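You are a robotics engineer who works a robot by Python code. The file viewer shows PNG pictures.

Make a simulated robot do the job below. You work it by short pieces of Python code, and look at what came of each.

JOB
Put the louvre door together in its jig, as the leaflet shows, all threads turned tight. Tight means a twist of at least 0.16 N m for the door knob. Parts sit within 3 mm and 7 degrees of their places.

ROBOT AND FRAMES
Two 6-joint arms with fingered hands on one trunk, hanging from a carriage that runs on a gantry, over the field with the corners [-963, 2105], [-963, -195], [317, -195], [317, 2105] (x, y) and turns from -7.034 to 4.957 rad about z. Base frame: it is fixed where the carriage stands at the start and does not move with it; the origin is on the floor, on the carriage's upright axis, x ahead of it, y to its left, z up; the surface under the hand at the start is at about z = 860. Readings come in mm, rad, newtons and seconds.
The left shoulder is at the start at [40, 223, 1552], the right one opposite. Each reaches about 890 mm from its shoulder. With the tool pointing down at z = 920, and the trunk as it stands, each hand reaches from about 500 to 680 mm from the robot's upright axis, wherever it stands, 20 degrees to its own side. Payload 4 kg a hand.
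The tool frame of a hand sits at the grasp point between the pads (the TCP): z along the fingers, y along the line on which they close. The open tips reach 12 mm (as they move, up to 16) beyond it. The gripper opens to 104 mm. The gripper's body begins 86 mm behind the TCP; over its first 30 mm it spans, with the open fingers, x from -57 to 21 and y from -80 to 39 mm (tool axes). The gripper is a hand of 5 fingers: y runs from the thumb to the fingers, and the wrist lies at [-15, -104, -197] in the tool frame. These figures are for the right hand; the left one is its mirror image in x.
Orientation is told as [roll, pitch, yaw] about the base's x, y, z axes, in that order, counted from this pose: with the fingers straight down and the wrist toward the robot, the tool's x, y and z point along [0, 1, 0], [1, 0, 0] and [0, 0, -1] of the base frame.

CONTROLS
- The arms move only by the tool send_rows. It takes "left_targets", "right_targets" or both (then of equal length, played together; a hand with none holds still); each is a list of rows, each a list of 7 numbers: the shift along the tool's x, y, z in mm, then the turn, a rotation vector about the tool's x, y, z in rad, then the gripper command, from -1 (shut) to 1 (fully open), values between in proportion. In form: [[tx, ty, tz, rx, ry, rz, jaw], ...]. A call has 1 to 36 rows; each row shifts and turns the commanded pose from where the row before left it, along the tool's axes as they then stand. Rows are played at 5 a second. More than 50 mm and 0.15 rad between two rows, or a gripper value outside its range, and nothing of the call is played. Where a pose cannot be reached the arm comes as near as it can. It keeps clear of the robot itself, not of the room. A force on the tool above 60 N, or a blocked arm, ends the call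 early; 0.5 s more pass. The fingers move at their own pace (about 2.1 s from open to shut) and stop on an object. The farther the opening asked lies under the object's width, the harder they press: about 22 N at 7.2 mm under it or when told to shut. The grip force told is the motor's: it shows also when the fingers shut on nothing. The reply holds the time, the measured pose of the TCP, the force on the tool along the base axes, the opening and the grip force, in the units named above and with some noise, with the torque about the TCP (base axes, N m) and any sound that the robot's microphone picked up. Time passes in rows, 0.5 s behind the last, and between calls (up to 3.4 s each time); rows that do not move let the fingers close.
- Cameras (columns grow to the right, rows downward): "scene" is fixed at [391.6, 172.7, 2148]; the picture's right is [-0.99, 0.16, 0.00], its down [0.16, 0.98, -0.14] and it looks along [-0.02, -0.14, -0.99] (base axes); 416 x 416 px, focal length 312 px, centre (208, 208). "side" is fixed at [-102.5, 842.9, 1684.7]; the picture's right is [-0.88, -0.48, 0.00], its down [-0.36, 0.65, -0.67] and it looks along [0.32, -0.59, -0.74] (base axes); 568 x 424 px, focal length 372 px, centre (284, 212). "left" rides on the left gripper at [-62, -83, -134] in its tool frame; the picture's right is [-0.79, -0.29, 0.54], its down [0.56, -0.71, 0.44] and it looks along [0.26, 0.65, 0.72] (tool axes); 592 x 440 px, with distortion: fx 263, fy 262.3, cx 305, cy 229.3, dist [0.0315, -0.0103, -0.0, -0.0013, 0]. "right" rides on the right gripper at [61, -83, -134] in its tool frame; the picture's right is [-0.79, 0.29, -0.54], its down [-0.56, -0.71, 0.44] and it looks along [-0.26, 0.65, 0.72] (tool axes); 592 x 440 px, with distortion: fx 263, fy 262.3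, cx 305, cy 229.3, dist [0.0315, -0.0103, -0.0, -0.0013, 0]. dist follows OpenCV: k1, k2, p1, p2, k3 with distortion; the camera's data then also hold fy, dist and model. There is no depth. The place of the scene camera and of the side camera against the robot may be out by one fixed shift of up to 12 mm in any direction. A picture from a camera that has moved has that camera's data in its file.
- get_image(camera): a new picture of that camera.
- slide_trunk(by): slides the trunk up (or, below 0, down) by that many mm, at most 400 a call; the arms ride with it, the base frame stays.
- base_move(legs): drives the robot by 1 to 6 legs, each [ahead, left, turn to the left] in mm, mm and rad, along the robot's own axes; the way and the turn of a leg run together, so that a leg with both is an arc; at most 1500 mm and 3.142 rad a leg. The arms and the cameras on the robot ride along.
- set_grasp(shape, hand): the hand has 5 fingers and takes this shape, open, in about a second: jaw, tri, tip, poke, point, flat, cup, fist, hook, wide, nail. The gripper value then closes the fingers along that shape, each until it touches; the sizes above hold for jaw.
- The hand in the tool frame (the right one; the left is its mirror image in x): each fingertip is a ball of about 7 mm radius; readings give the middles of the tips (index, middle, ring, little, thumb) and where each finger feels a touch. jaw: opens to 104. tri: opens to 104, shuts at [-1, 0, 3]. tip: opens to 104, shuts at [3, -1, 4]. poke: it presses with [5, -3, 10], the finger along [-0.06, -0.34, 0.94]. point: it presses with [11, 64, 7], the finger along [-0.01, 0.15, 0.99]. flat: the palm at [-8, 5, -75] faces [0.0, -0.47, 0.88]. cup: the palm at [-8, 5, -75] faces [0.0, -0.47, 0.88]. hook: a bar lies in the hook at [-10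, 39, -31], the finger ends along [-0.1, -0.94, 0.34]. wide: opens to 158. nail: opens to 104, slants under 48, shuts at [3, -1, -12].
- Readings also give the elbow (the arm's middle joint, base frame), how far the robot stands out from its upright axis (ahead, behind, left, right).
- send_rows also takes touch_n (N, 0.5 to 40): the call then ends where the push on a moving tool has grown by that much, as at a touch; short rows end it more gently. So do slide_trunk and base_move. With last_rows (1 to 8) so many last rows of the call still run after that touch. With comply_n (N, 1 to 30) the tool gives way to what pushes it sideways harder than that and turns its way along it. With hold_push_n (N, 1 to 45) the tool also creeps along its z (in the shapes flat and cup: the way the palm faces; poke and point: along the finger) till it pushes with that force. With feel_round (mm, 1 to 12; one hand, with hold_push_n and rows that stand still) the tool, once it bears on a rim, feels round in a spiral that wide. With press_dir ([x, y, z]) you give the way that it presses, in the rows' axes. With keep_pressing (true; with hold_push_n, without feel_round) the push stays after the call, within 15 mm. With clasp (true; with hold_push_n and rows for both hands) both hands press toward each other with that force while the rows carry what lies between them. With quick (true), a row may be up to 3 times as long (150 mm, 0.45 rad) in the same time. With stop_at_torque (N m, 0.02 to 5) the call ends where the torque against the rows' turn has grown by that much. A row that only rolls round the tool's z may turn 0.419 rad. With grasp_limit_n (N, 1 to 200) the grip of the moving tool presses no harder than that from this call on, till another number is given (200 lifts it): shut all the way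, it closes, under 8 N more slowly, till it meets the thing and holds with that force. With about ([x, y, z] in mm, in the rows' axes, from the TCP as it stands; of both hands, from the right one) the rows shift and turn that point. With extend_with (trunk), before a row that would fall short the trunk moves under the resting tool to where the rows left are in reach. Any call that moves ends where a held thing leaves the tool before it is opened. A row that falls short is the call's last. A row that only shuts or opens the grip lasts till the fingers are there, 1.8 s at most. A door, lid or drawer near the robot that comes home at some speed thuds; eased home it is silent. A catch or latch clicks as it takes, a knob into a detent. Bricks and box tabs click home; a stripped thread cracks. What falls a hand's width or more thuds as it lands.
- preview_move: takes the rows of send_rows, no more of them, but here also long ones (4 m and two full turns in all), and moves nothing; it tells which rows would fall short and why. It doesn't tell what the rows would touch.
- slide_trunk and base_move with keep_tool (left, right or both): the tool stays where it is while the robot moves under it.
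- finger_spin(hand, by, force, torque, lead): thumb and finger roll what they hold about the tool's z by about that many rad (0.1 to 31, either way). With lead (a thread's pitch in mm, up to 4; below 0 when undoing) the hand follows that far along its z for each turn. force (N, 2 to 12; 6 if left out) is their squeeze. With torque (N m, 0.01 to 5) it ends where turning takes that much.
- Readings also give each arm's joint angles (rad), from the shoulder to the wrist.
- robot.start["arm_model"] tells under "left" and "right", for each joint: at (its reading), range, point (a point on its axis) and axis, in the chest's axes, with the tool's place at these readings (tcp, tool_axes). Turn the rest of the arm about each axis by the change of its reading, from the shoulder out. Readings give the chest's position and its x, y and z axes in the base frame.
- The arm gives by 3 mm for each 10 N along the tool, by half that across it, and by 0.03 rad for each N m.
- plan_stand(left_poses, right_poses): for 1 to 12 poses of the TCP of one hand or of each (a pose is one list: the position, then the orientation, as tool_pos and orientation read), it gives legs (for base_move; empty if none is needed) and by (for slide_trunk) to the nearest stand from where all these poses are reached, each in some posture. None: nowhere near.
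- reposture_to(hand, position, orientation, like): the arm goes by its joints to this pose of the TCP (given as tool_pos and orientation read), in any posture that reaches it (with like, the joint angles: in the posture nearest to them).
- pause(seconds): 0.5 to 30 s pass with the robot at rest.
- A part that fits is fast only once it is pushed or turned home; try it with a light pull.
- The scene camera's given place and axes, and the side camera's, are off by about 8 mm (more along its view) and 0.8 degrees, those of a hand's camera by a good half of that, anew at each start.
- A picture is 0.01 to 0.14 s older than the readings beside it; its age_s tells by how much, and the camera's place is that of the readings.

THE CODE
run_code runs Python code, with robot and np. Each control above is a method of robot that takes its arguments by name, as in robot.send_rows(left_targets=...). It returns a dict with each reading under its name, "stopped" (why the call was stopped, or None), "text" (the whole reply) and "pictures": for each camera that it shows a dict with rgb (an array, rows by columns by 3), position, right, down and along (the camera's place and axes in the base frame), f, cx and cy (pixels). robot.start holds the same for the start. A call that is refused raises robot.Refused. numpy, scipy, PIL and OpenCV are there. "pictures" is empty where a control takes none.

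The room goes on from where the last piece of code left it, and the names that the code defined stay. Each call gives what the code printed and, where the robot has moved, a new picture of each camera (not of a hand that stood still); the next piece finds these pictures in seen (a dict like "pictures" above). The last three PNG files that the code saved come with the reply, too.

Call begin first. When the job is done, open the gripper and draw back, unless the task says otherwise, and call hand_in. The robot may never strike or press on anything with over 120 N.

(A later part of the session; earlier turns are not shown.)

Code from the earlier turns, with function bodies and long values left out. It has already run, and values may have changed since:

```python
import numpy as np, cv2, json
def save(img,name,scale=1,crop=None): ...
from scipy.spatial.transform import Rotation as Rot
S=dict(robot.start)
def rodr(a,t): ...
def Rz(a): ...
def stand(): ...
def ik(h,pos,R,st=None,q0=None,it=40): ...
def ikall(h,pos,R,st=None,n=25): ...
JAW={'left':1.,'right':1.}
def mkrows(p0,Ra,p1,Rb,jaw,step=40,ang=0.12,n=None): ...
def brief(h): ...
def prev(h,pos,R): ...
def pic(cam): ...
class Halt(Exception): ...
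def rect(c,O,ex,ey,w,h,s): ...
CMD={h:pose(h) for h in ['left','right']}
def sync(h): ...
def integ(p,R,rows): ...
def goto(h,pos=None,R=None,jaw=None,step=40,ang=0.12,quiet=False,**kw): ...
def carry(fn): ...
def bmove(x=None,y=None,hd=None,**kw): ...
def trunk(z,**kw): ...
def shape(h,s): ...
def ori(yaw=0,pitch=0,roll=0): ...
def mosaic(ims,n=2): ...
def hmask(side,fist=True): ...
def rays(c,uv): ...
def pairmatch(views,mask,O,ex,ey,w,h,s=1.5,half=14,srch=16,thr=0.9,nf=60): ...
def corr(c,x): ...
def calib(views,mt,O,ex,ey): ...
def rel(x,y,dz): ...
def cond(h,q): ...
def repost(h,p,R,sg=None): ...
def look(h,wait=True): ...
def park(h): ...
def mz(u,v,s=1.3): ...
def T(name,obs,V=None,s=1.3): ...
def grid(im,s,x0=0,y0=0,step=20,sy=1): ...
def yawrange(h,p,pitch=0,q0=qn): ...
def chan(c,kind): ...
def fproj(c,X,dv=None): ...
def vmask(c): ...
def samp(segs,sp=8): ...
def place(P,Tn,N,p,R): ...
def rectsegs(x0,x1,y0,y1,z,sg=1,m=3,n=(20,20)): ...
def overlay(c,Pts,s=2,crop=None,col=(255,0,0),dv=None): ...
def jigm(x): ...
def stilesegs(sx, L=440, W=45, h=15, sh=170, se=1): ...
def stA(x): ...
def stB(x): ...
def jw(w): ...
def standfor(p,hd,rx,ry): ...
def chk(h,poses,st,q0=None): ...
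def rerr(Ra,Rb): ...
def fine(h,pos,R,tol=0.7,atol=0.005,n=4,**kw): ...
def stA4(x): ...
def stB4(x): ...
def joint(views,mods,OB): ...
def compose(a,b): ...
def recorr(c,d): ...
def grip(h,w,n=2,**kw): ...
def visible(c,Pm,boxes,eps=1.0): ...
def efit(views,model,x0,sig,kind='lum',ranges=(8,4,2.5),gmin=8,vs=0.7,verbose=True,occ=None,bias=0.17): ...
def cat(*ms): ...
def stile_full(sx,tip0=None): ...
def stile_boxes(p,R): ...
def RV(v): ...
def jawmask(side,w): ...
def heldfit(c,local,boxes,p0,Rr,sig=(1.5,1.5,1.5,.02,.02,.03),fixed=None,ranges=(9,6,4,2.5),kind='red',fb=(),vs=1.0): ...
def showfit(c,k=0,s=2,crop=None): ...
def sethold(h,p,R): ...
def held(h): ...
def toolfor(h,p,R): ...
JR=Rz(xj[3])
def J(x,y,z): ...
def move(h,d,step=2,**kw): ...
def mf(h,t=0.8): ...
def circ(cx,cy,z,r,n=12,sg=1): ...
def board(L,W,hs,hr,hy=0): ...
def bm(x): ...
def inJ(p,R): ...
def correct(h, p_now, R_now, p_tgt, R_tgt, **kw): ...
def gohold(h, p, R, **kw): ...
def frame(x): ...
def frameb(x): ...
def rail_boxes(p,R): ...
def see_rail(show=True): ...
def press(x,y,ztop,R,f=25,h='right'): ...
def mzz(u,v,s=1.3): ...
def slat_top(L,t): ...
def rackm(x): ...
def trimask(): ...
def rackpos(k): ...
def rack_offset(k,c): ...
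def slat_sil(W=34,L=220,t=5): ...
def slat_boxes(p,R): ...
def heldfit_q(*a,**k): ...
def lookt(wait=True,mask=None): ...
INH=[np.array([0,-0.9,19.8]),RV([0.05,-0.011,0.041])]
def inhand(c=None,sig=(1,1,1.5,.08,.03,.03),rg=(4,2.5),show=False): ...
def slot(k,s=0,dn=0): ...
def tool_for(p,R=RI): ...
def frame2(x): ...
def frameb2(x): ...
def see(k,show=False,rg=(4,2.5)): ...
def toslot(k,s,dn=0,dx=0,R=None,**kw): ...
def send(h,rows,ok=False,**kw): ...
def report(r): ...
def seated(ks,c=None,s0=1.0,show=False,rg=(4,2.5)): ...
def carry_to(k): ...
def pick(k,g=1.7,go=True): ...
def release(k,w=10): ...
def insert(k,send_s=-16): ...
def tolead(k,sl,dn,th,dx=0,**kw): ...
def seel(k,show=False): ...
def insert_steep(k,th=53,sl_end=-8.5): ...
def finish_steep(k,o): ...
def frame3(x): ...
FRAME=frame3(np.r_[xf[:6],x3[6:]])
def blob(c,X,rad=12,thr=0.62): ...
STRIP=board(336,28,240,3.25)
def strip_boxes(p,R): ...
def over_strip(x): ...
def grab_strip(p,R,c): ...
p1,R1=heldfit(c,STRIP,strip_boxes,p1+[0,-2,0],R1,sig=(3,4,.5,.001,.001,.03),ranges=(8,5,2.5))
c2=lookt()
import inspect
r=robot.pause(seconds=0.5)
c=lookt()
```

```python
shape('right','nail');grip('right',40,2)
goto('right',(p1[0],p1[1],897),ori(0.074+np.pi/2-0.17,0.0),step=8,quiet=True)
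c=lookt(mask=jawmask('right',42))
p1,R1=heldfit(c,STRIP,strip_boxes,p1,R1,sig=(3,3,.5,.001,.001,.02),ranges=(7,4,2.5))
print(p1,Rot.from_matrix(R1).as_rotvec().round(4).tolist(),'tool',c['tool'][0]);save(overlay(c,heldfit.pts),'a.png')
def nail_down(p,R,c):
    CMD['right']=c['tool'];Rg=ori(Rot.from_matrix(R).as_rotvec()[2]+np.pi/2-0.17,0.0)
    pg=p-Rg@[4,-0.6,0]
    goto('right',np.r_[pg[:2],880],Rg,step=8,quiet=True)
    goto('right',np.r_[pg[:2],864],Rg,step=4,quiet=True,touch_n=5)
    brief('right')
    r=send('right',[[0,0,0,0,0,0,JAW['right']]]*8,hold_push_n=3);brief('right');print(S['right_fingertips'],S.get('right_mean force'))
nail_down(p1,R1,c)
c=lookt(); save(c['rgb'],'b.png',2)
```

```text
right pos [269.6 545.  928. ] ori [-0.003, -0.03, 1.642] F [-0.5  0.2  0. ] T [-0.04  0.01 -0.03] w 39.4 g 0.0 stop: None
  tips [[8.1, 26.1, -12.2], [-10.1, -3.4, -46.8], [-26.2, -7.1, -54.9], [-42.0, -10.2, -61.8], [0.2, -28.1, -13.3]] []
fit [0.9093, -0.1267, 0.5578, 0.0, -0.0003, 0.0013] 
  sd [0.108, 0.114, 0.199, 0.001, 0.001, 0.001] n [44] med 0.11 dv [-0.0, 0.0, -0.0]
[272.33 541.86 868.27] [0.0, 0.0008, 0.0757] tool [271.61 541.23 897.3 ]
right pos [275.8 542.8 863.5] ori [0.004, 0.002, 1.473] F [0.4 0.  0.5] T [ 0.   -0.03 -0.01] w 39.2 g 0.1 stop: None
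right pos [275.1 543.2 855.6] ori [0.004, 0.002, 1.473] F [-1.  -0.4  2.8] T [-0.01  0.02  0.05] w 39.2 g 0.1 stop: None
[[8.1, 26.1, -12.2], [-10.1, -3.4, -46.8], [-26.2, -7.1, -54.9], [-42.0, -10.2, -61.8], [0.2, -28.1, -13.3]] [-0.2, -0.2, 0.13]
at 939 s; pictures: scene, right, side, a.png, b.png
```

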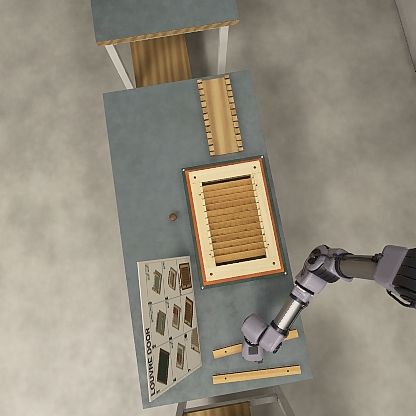

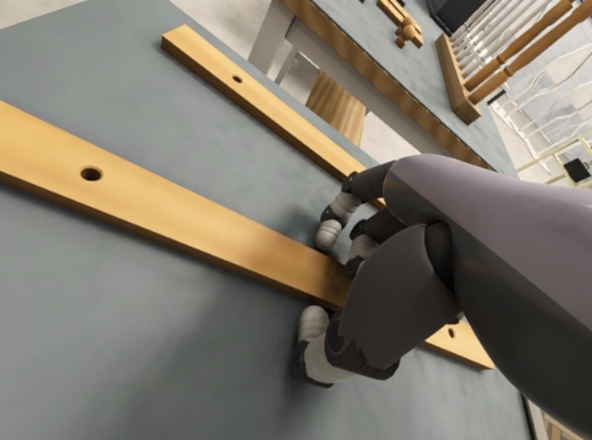

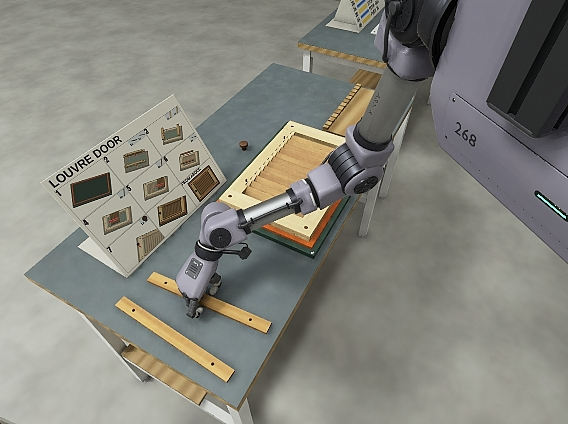

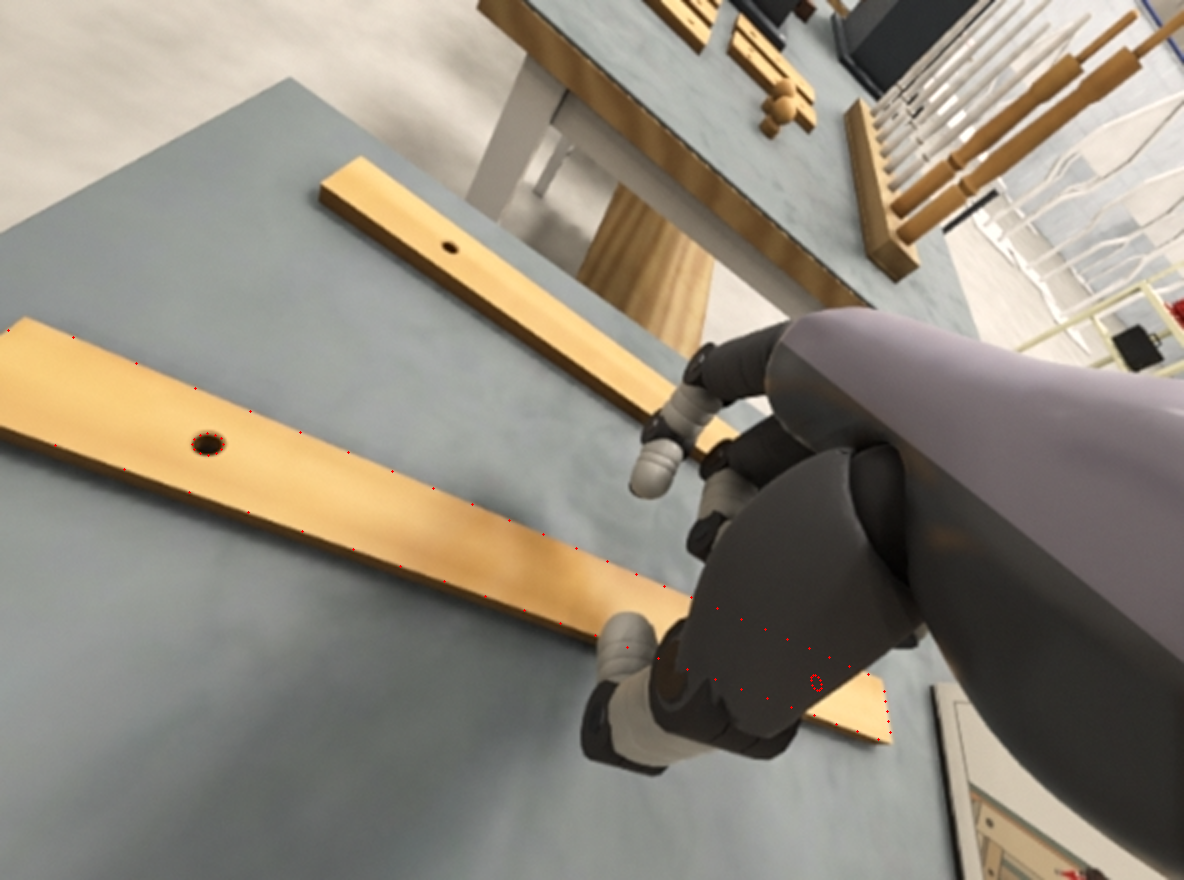

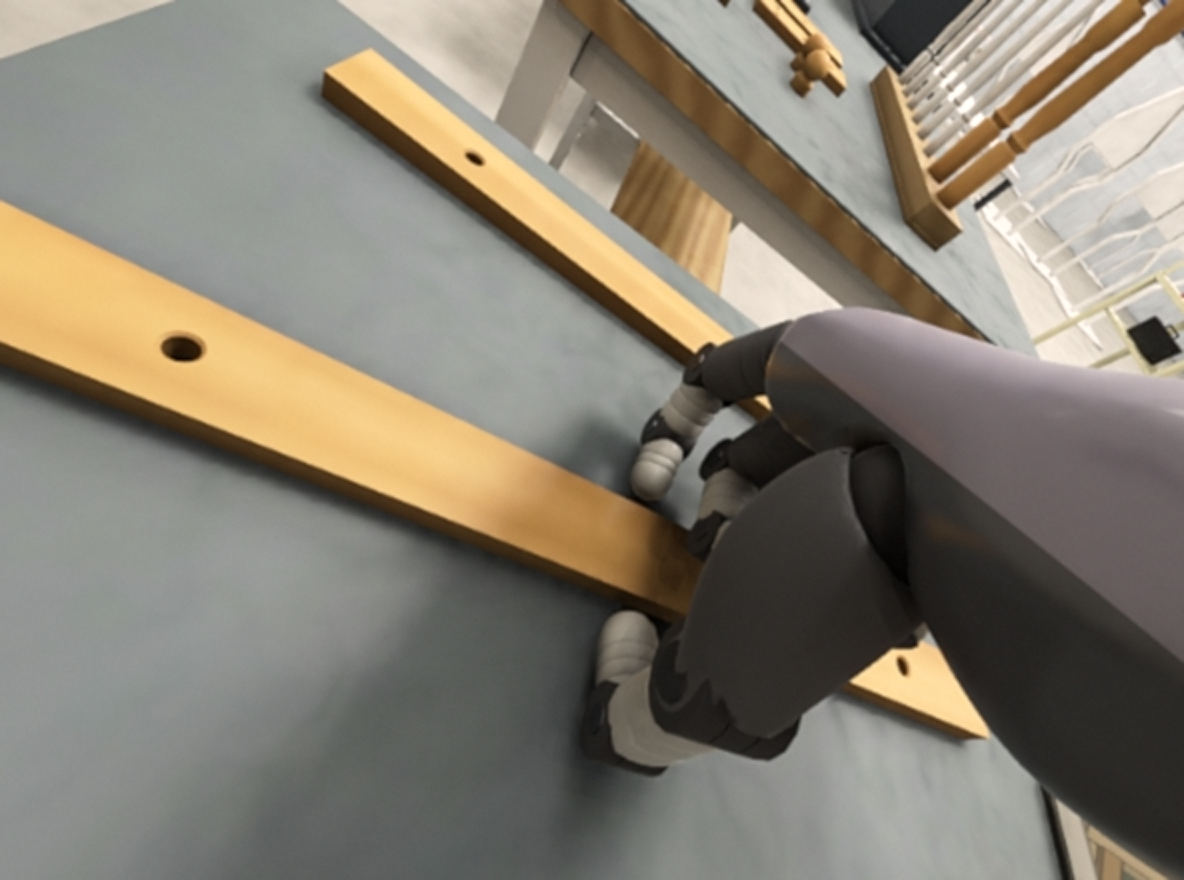

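```python
r=send('right',[[0,0,0,0,0,0,-1]]*3,hold_push_n=3,grasp_limit_n=8);brief('right');print(r['text'])
c=lookt(); save(c['rgb'],'b.png',2)
move('right',(0,0,14),5,quiet=True)
c=lookt(mask=jawmask('right',36));pt,Rt=c['tool'];print(S['right_mean force'],S['right_width'],S['right_grasp_force'],S['right_fingertips'])
ps,Rs=heldfit(c,STRIP,strip_boxes,p1+[0,0,13],R1,sig=(1.5,1.5,1.5,.08,.03,.04),ranges=(8,6,4,2.5))
INH[0]=Rt.T@(ps-pt);INH[1]=Rt.T@Rs;print(INH[0],ps,Rot.from_matrix(Rs).as_rotvec().round(3).tolist())
save(overlay(c,heldfit.pts),'a.png')
```

```text
right pos [276.3 542.2 854.1] ori [0.004, 0.002, 1.473] F [-1.2 -0.3  3.8] T [ 0.    0.02 -0.02] w 24.0 g 8.3 stop: None
time: 940.8
left_tool_pos: [-249.2, 874.6, 1081.3]
left_orientation: [-0.001, -0.104, 0.864]
left_wrist_force: [-0.5, -0.1, -1.3]
left_mean force: [-0.18, 0.17, 0.06]
left_ft_torque: [-0.01, -0.02, 0.01]
left_width: 0.0
left_grasp_force: 0.1
left_shape: fist
left_fingertips: [[-6.8, -5.5, -57.2], [10.4, -6.9, -56.5], [26.3, -10.4, -62.5], [41.8, -11.3, -66.4], [-19.7, 17.5, -18.2]]
left_joint angles: [-0.485, 0.351, 0.0, 2.335, 0.147, -1.084, 0.246]
left_elbow: [-542.1, 551.1, 1211.5]
right_tool_pos: [276.3, 542.2, 854.1]
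right_orientation: [0.004, 0.002, 1.473]
right_wrist_force: [-1.2, -0.3, 3.8]
right_mean force: [-0.89, -0.29, 3.04]
right_ft_torque: [0.0, 0.02, -0.02]
right_width: 24.0
right_grasp_force: 8.3
right_shape: nail
right_fingertips: [[6.8, 17.5, -11.8], [-10.6, -4.5, -54.9], [-26.6, -7.3, -62.4], [-42.0, -9.2, -67.2], [0.2, -21.2, -13.7]]
right_touch: [[6.4, 12.8, -9.8], -, -, -, [0.7, -16.3, -12.2]]
right_joint angles: [-0.03, 0.213, 0.0, 1.384, 0.7, -0.874, -0.848]
right_elbow: [43.8, 260.6, 1173.1]
right joints allow a turn about the tool's z of: [3.142, -1.396]
trunk travel left (down, up): [-684.0, 116.0]
robot x, y, heading: [-221.7, 403.1, 0.889]
stands out: [480.0, 151.0, 407.0, 423.0]
chest position: [-223.8, 403.0, 1509.8]
chest axes: [[0.6323, 0.7747, 0.0], [-0.7747, 0.6323, -0.0001], [-0.0001, 0.0001, 1.0]]
[0.07, 0.04, -0.43] 23.0 7.8 [[6.8, 17.5, -11.8], [-9.7, -2.1, -57.5], [-27.6, -4.8, -65.7], [-42.6, -7.6, -70.0], [-0.3, -21.0, -12.6]]
fit [-1.9811, 0.1979, -1.1448, -0.0005, -0.0028, 0.0331] 
  sd [0.466, 0.253, 0.489, 0.018, 0.005, 0.003] n [38] med 0.12 dv [0.0, -0.0, 0.0]
[  3.45  -1.01 -12.99] [270.35 542.06 880.12] [-0.001, -0.002, 0.109]
at 943 s; pictures: scene, right, side, b.png, a.png
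```

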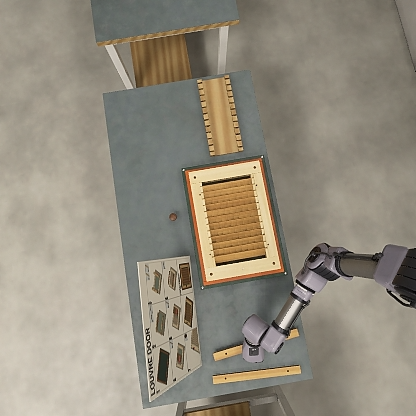

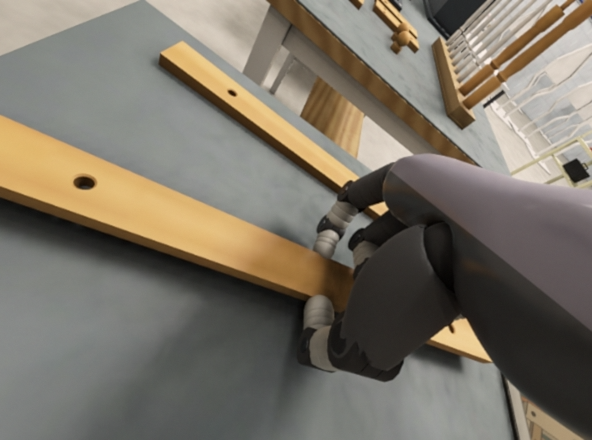

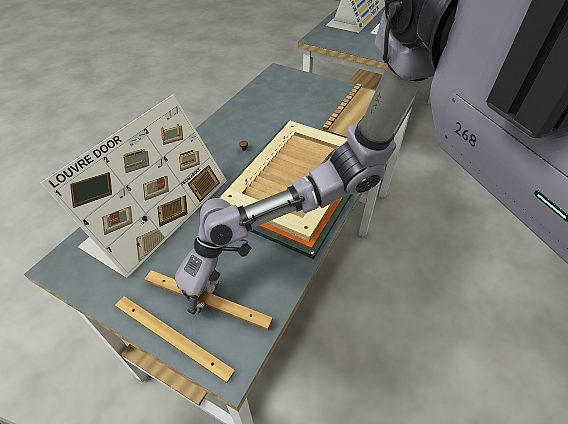

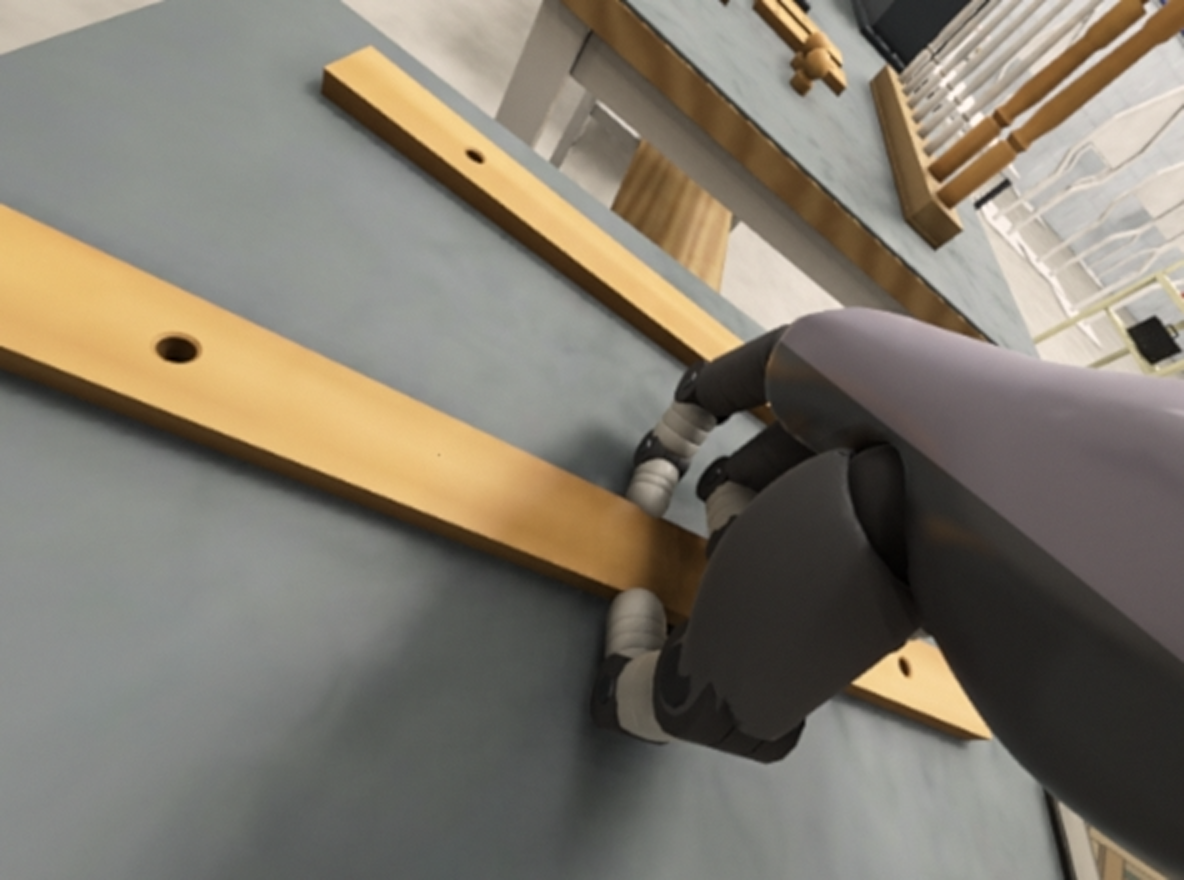

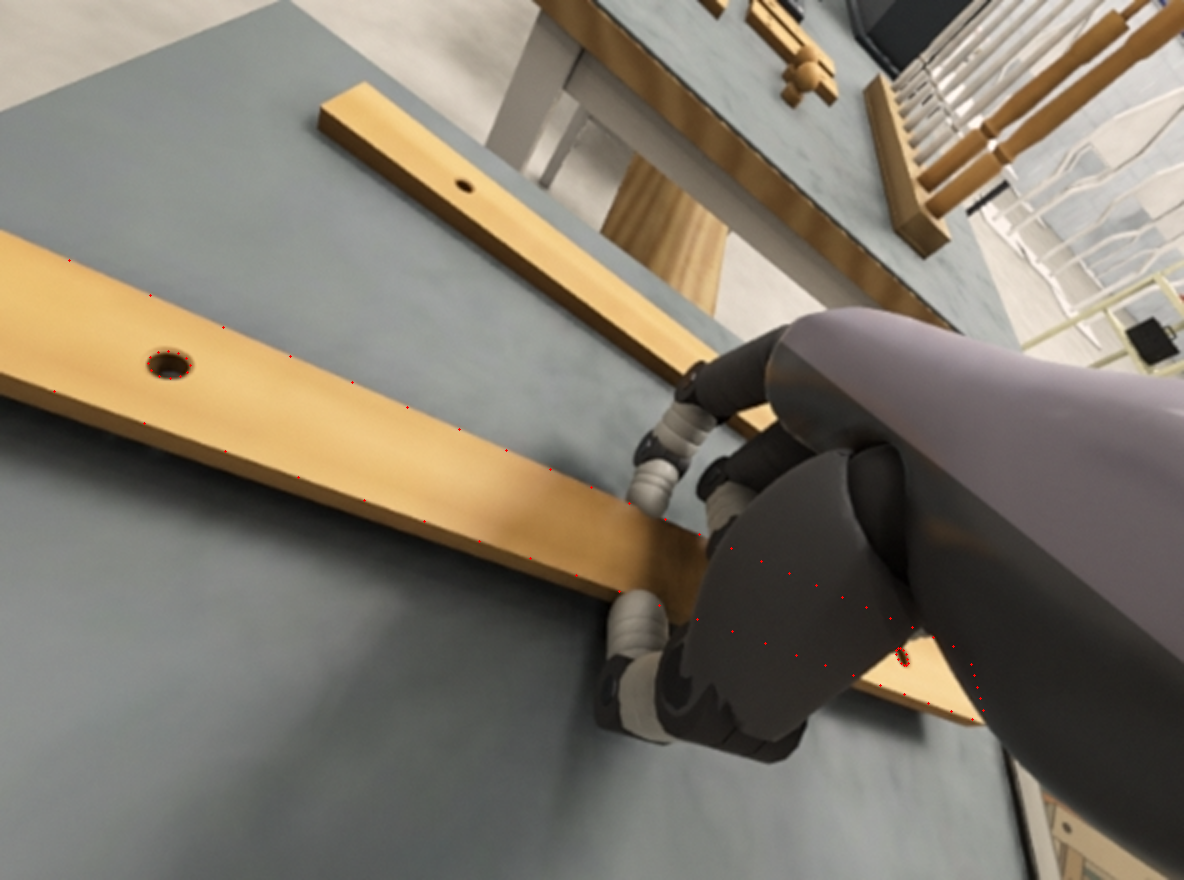

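```python
def inhand(a=True):
    c=lookt(mask=jawmask('right',36));pt,Rt=c['tool']
    ps,Rs=heldfit_q(c,STRIP,strip_boxes,pt+Rt@INH[0],Rt@INH[1],sig=(1.5,1.5,1.5,.05,.03,.04),ranges=(8,6,4,2.5))
    d=Rot.from_matrix(Rs@(Rt@INH[1]).T).as_rotvec()
    INH[0]=Rt.T@(ps-pt);INH[1]=Rt.T@Rs;print('inh',INH[0],'drot',d.round(3).tolist(),ps,Rot.from_matrix(Rs).as_rotvec().round(3).tolist(),S['right_width'],S['right_grasp_force'],S['right_mean force'])
    if a: save(overlay(c,heldfit.pts),'a.png')
    return c,ps,Rs
move('right',(0,0,15),15,quiet=True);move('right',(0,-25,0),25,quiet=True);move('right',(0,25,-10),25,quiet=True)
robot.pause(seconds=4)
c,ps,Rs=inhand()
```

```text
inh [  3.86  -1.09 -12.87] drot [-0.002, -0.005, -0.023] [270.73 541.51 884.57] [-0.003, -0.007, 0.086] 23.0 8.1 [0.25, 0.57, -0.6]
at 949 s; pictures: scene, right, side, a.png
```

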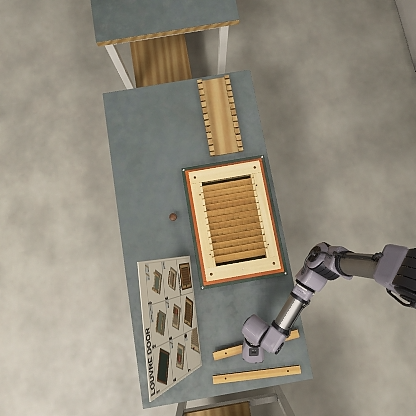

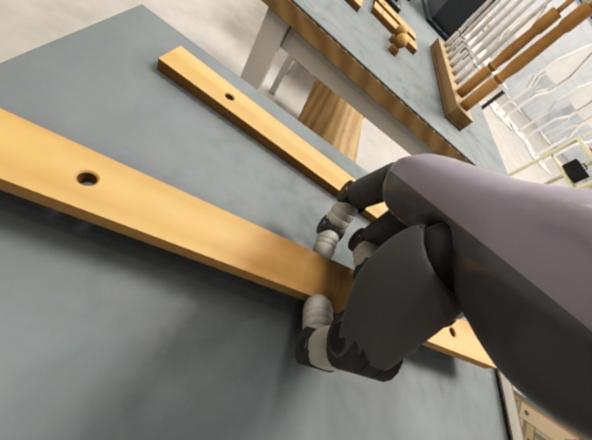

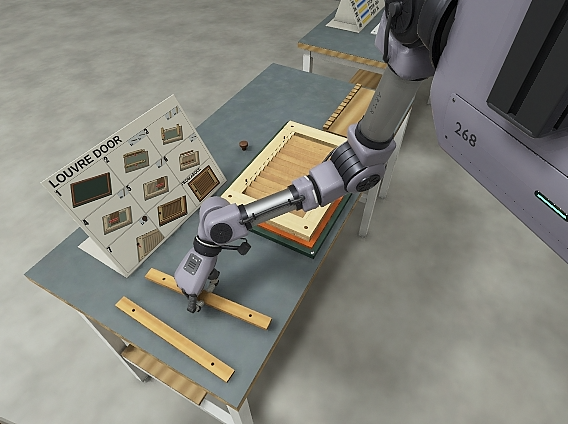

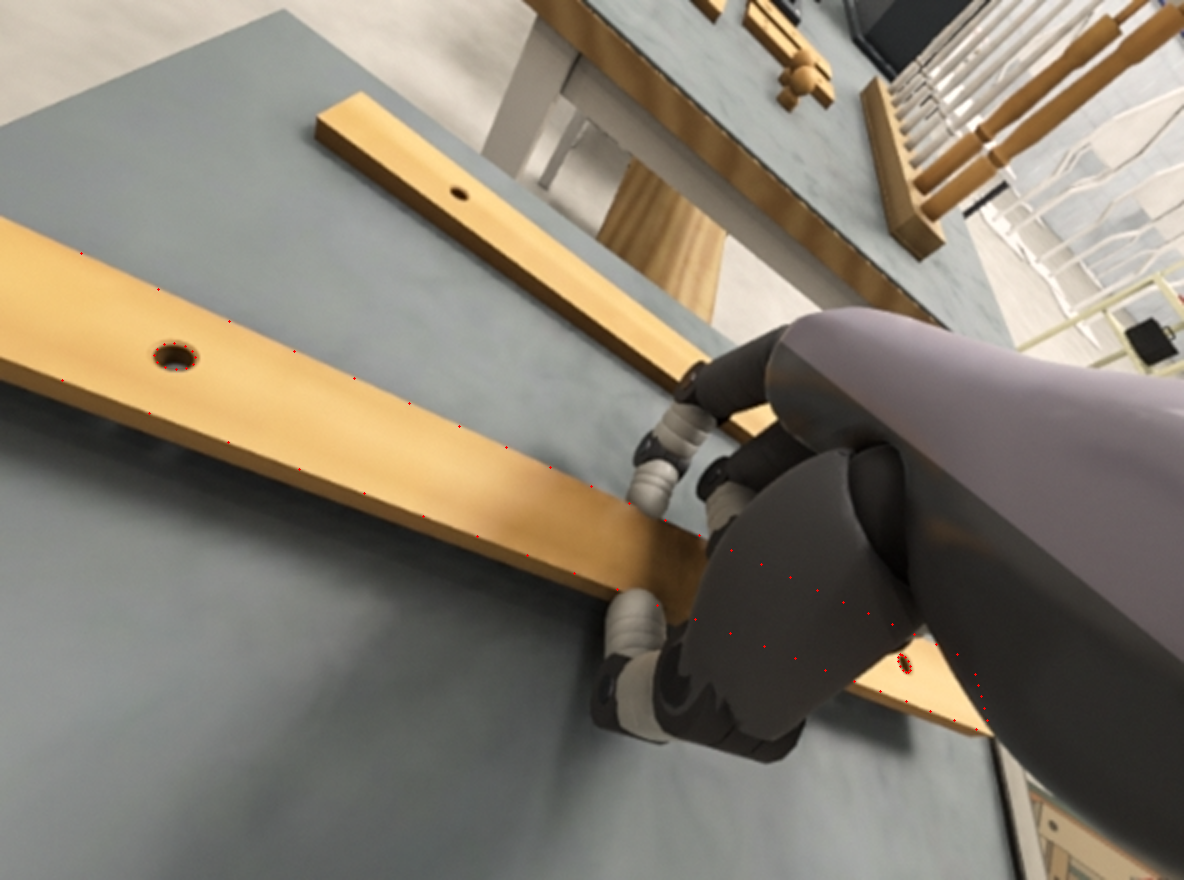

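```python
for i in range(5): inhand(False)
```

```text
inh [  4.    -1.05 -12.75] drot [0.003, -0.001, -0.001] [270.59 541.56 884.45] [0.0, -0.009, 0.085] 23.0 7.8 [0.32, 0.1, -0.78]
inh [  4.09  -1.02 -12.69] drot [0.002, -0.001, -0.001] [270.51 541.6  884.39] [0.003, -0.01, 0.085] 23.0 8.2 [-0.33, -0.44, -0.51]
inh [  4.13  -1.01 -12.65] drot [0.001, -0.001, -0.0] [270.46 541.62 884.35] [0.003, -0.01, 0.084] 23.0 8.0 [-0.35, -0.24, -0.48]
inh [  4.15  -1.   -12.63] drot [0.0, -0.0, -0.0] [270.44 541.63 884.33] [0.004, -0.01, 0.084] 23.0 8.5 [-0.29, 0.24, -0.56]
inh [  4.19  -0.99 -12.6 ] drot [0.001, -0.0, -0.0] [270.4  541.65 884.3 ] [0.005, -0.011, 0.084] 23.0 8.4 [-0.12, 0.38, -0.32]
at 952 s; pictures: scene, side
```

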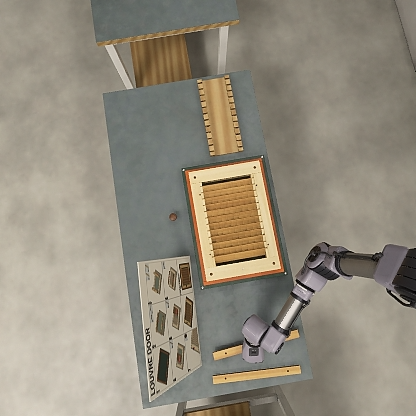

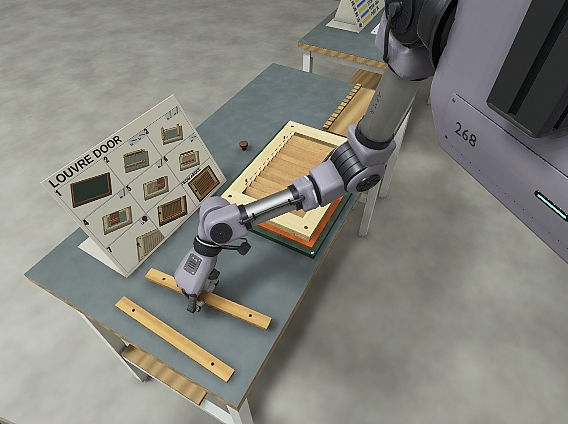

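```python
move('right',(0,0,50),10,quiet=True);trunk(1535);brief('right')
st=stand();print(st)
bmove(st[0],st[1]-487);brief('right')
c,ps,Rs=inhand(False)
yaw=Rot.from_matrix(Rs).as_rotvec()[2];jy=Rot.from_matrix(JR).as_rotvec()[2];print(jy)
goto('right',None,Rz(jy-np.pi/2-yaw)@CMD['right'][1],ang=0.06)
c,ps,Rs=inhand()
```

```text
chest [-224.8, 402.3, 1535.0]
right pos [274.7 542.9 946.7] ori [0.004, 0.002, 1.473] F [ 0.1  0.2 -0.2] T [0.02 0.   0.02] w 23.0 g 8.5 stop: None
(-221.7, 403.1, 0.889, 1535.0)
base [-229.0, -86.6, 0.883]
right pos [269.9  50.4 946.8] ori [0.003, 0.002, 1.472] F [ 0.4  0.3 -1.7] T [-0.02  0.01 -0.01] w 23.0 g 7.5 stop: None
inh [  4.55  -0.87 -12.39] drot [0.005, -0.003, -0.002] [266.68  48.78 960.18] [0.009, -0.015, 0.079] 23.0 8.0 [0.0, -0.21, -0.39]
0.000861303208161354
right pos [270.8  51.5 947.9] ori [0.004, 0.005, -0.17] F [ 0.9 -0.9  0.1] T [-0.01  0.04  0.04] w 22.4 g 7.7 stop: None
inh [  4.2   -1.26 -12.19] drot [0.001, 0.002, 0.002] [269.52  55.88 960.64] [-0.007, -0.014, -1.561] 22.4 7.2 [0.29, -0.03, -0.47]
at 965 s; pictures: scene, right, left, side, a.png
```

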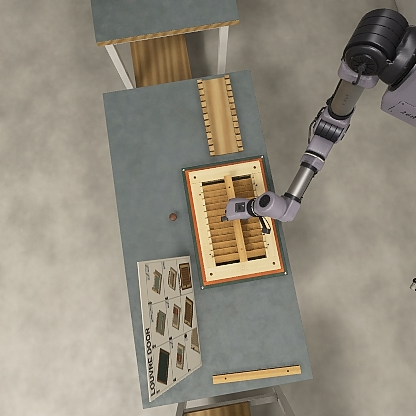

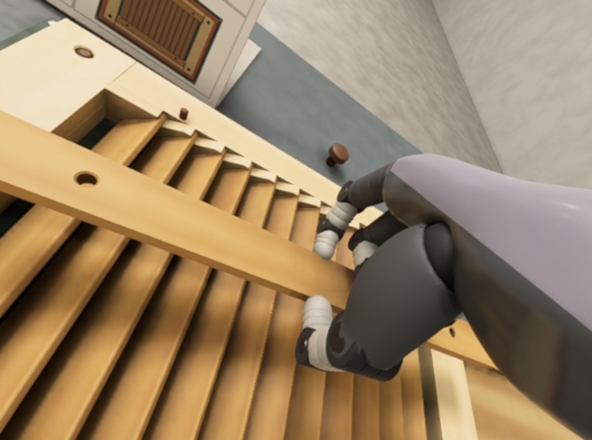

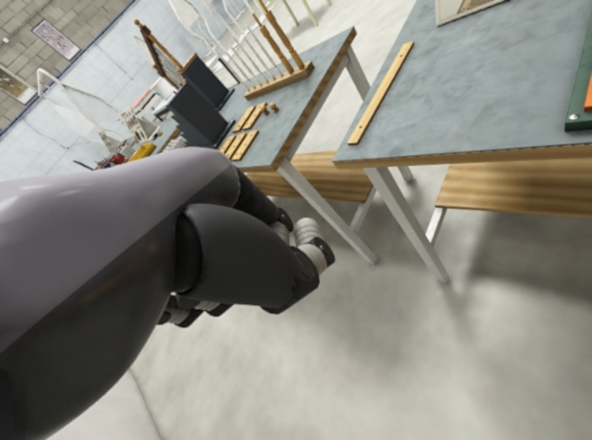

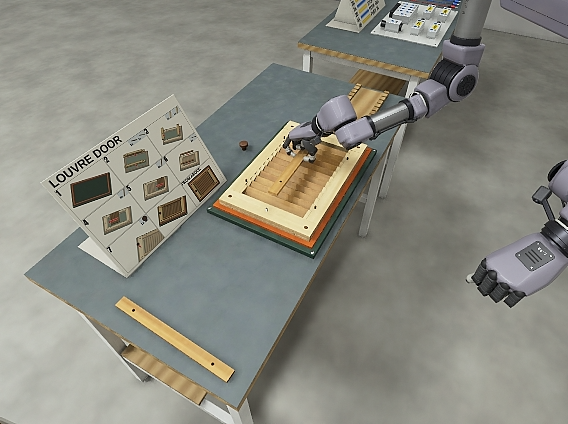

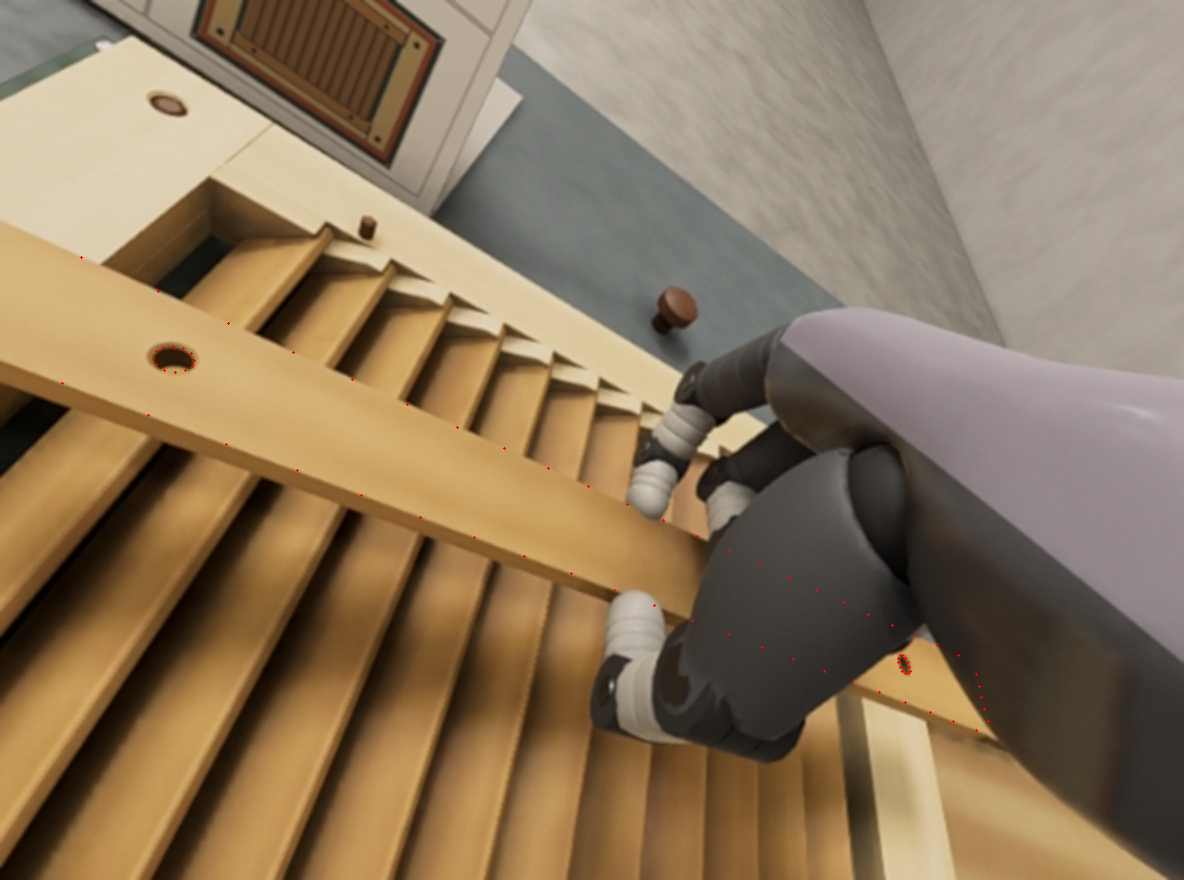

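```python
print([np.shape(a) for a in STRIP],[np.shape(a) for a in FRAME])
NM=np.full((440,592),255,np.uint8)
cv2.fillPoly(NM,[np.array([(592,185),(420,148),(385,155),(335,182),(308,225),(308,258),(340,268),(340,298),(305,290),(290,330),(292,368),(330,380),(395,388),(425,342),(446,321),(463,314),(497,368),(592,440)],np.int32)],0);NM[:3]=0;NM[-3:]=0;NM[:,:3]=0;NM[:,-3:]=0
st=stand();bmove(st[0]+100,st[1]);
c=lookt(mask=NM);CMD['right']=c['tool']
def strip_goal(x,y,z): return J(x,y,z),JR@Rz(-np.pi/2)
pt,Rt=c['tool'];pg,Rg=strip_goal(115.5-22,-0.35,936)
Rt2=Rg@INH[1].T;goto('right',pg-Rt2@INH[0],Rt2,step=8)
c=lookt(mask=NM);save(c['rgb'],'a.png',2)
```

```text
[(82, 3), (82, 3), (82, 3)] [(484, 3), (484, 3), (484, 3)]
base [-125.7, -88.9, 0.881]
right pos [365.1  49.8 923.3] ori [0.011, 0.013, -0.179] F [ 0.6 -0.8 -0.5] T [-0.03 -0.02  0.02] w 22.4 g 7.9 stop: None
at 968 s; pictures: scene, right, left, side, a.png
```

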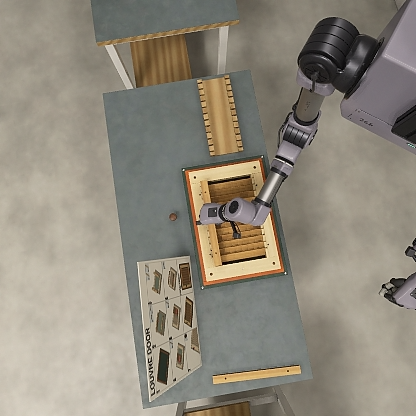

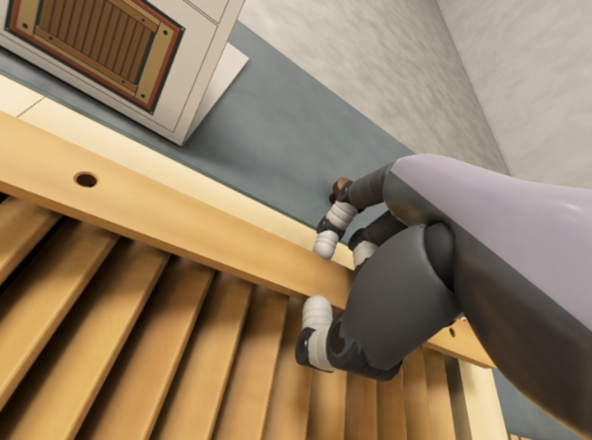

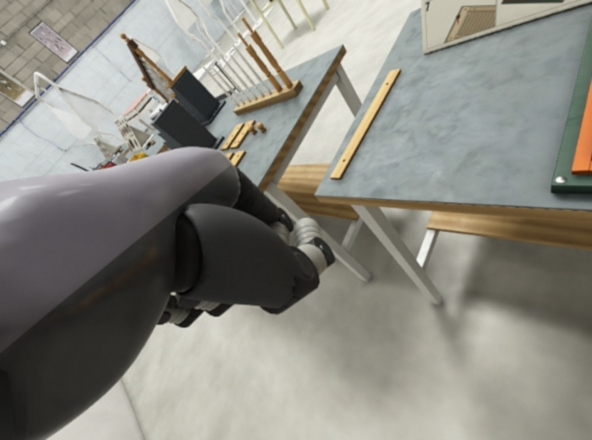

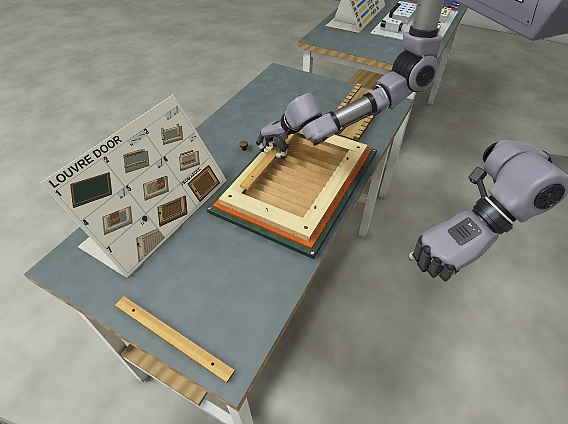

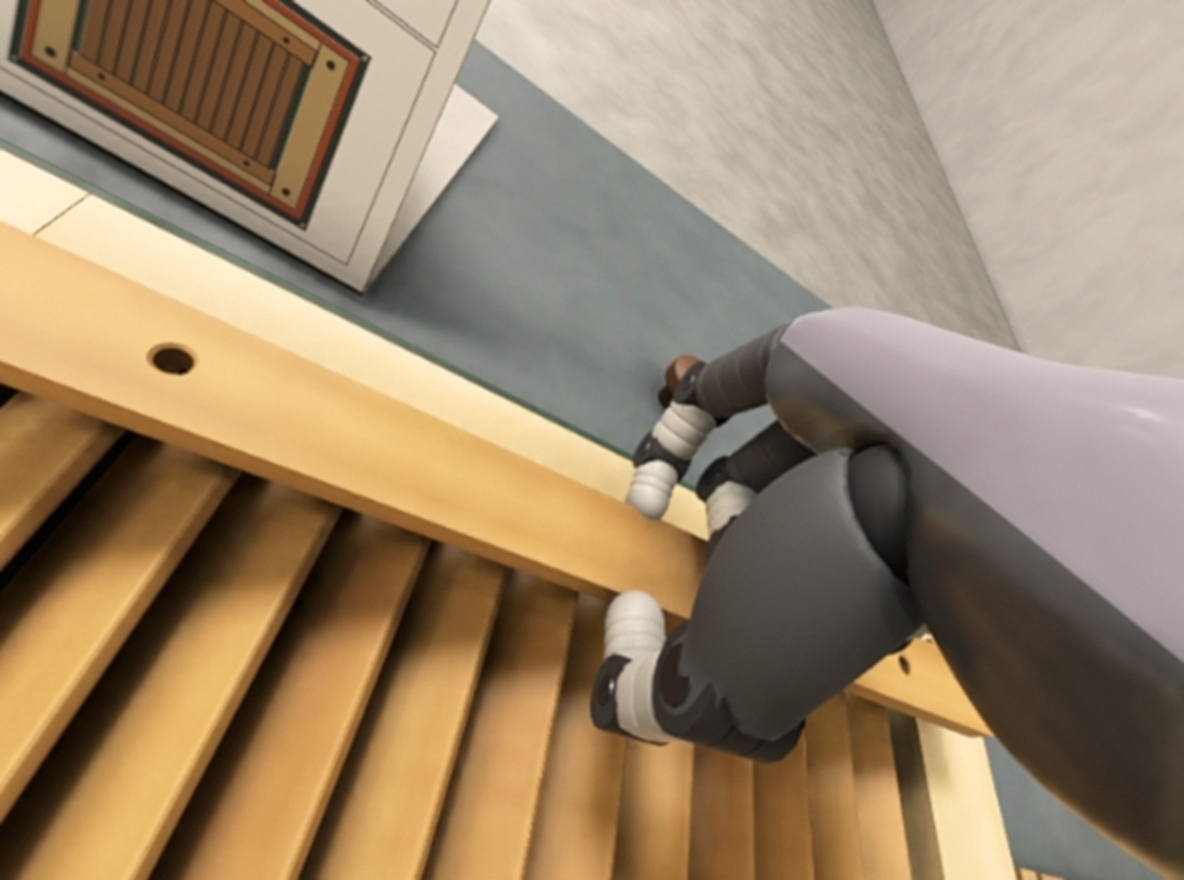

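```python
move('right',(22+14,0,0),10,quiet=True)
c=lookt(mask=NM);save(c['rgb'],'a.png',2)
pt,Rt=c['tool']
ps,Rs=heldfit(c,STRIP,strip_boxes,pt+Rt@INH[0],Rt@INH[1],sig=(1.5,1.5,1.5,.03,.03,.04),ranges=(4,2.5),kind='rb');print(Rt.T@(ps-pt),inJ(ps,Rs));A=heldfit.pts
ps,Rs=heldfit(c,STRIP,strip_boxes,pt+Rt@INH[0],Rt@INH[1],sig=(1.5,1.5,1.5,.03,.03,.04),ranges=(4,2.5),kind='red');print(Rt.T@(ps-pt),inJ(ps,Rs))
DW=[J(115.5,y,z) for y in (-120.4,119.7) for z in (905.7,915.5)]
pts=np.r_[heldfit.pts,np.array(DW)]
save(overlay(c,np.r_[pts,FRAME[0]]),'b.png')
print(fproj(c,np.array(DW)))
```

```text
fit [-0.3563, -0.446, 0.4284, 0.0051, -0.0167, 0.0048] 
  sd [0.278, 0.422, 0.437, 0.006, 0.014, 0.003] n [39] med 0.10 dv [0.0, 0.0, -0.0]
in jig [129.03  -1.75 936.96] [0.012, -0.0105, -1.5648]
[  3.7   -1.53 -12.62] None
fit [-0.1502, -0.2395, 0.2727, 0.0031, 0.0073, 0.002] 
  sd [0.244, 0.395, 0.403, 0.005, 0.014, 0.003] n [48] med 0.11 dv [0.0, 0.0, -0.0]
in jig [129.23  -1.55 936.8 ] [-0.0084, 0.0067, -1.5675]
[  3.94  -1.36 -12.46] None
[[417.49 355.02]
 [428.12 354.07]
 [ 70.86 234.38]
 [ 68.25 225.28]]
at 970 s; pictures: scene, right, side, a.png, b.png
```

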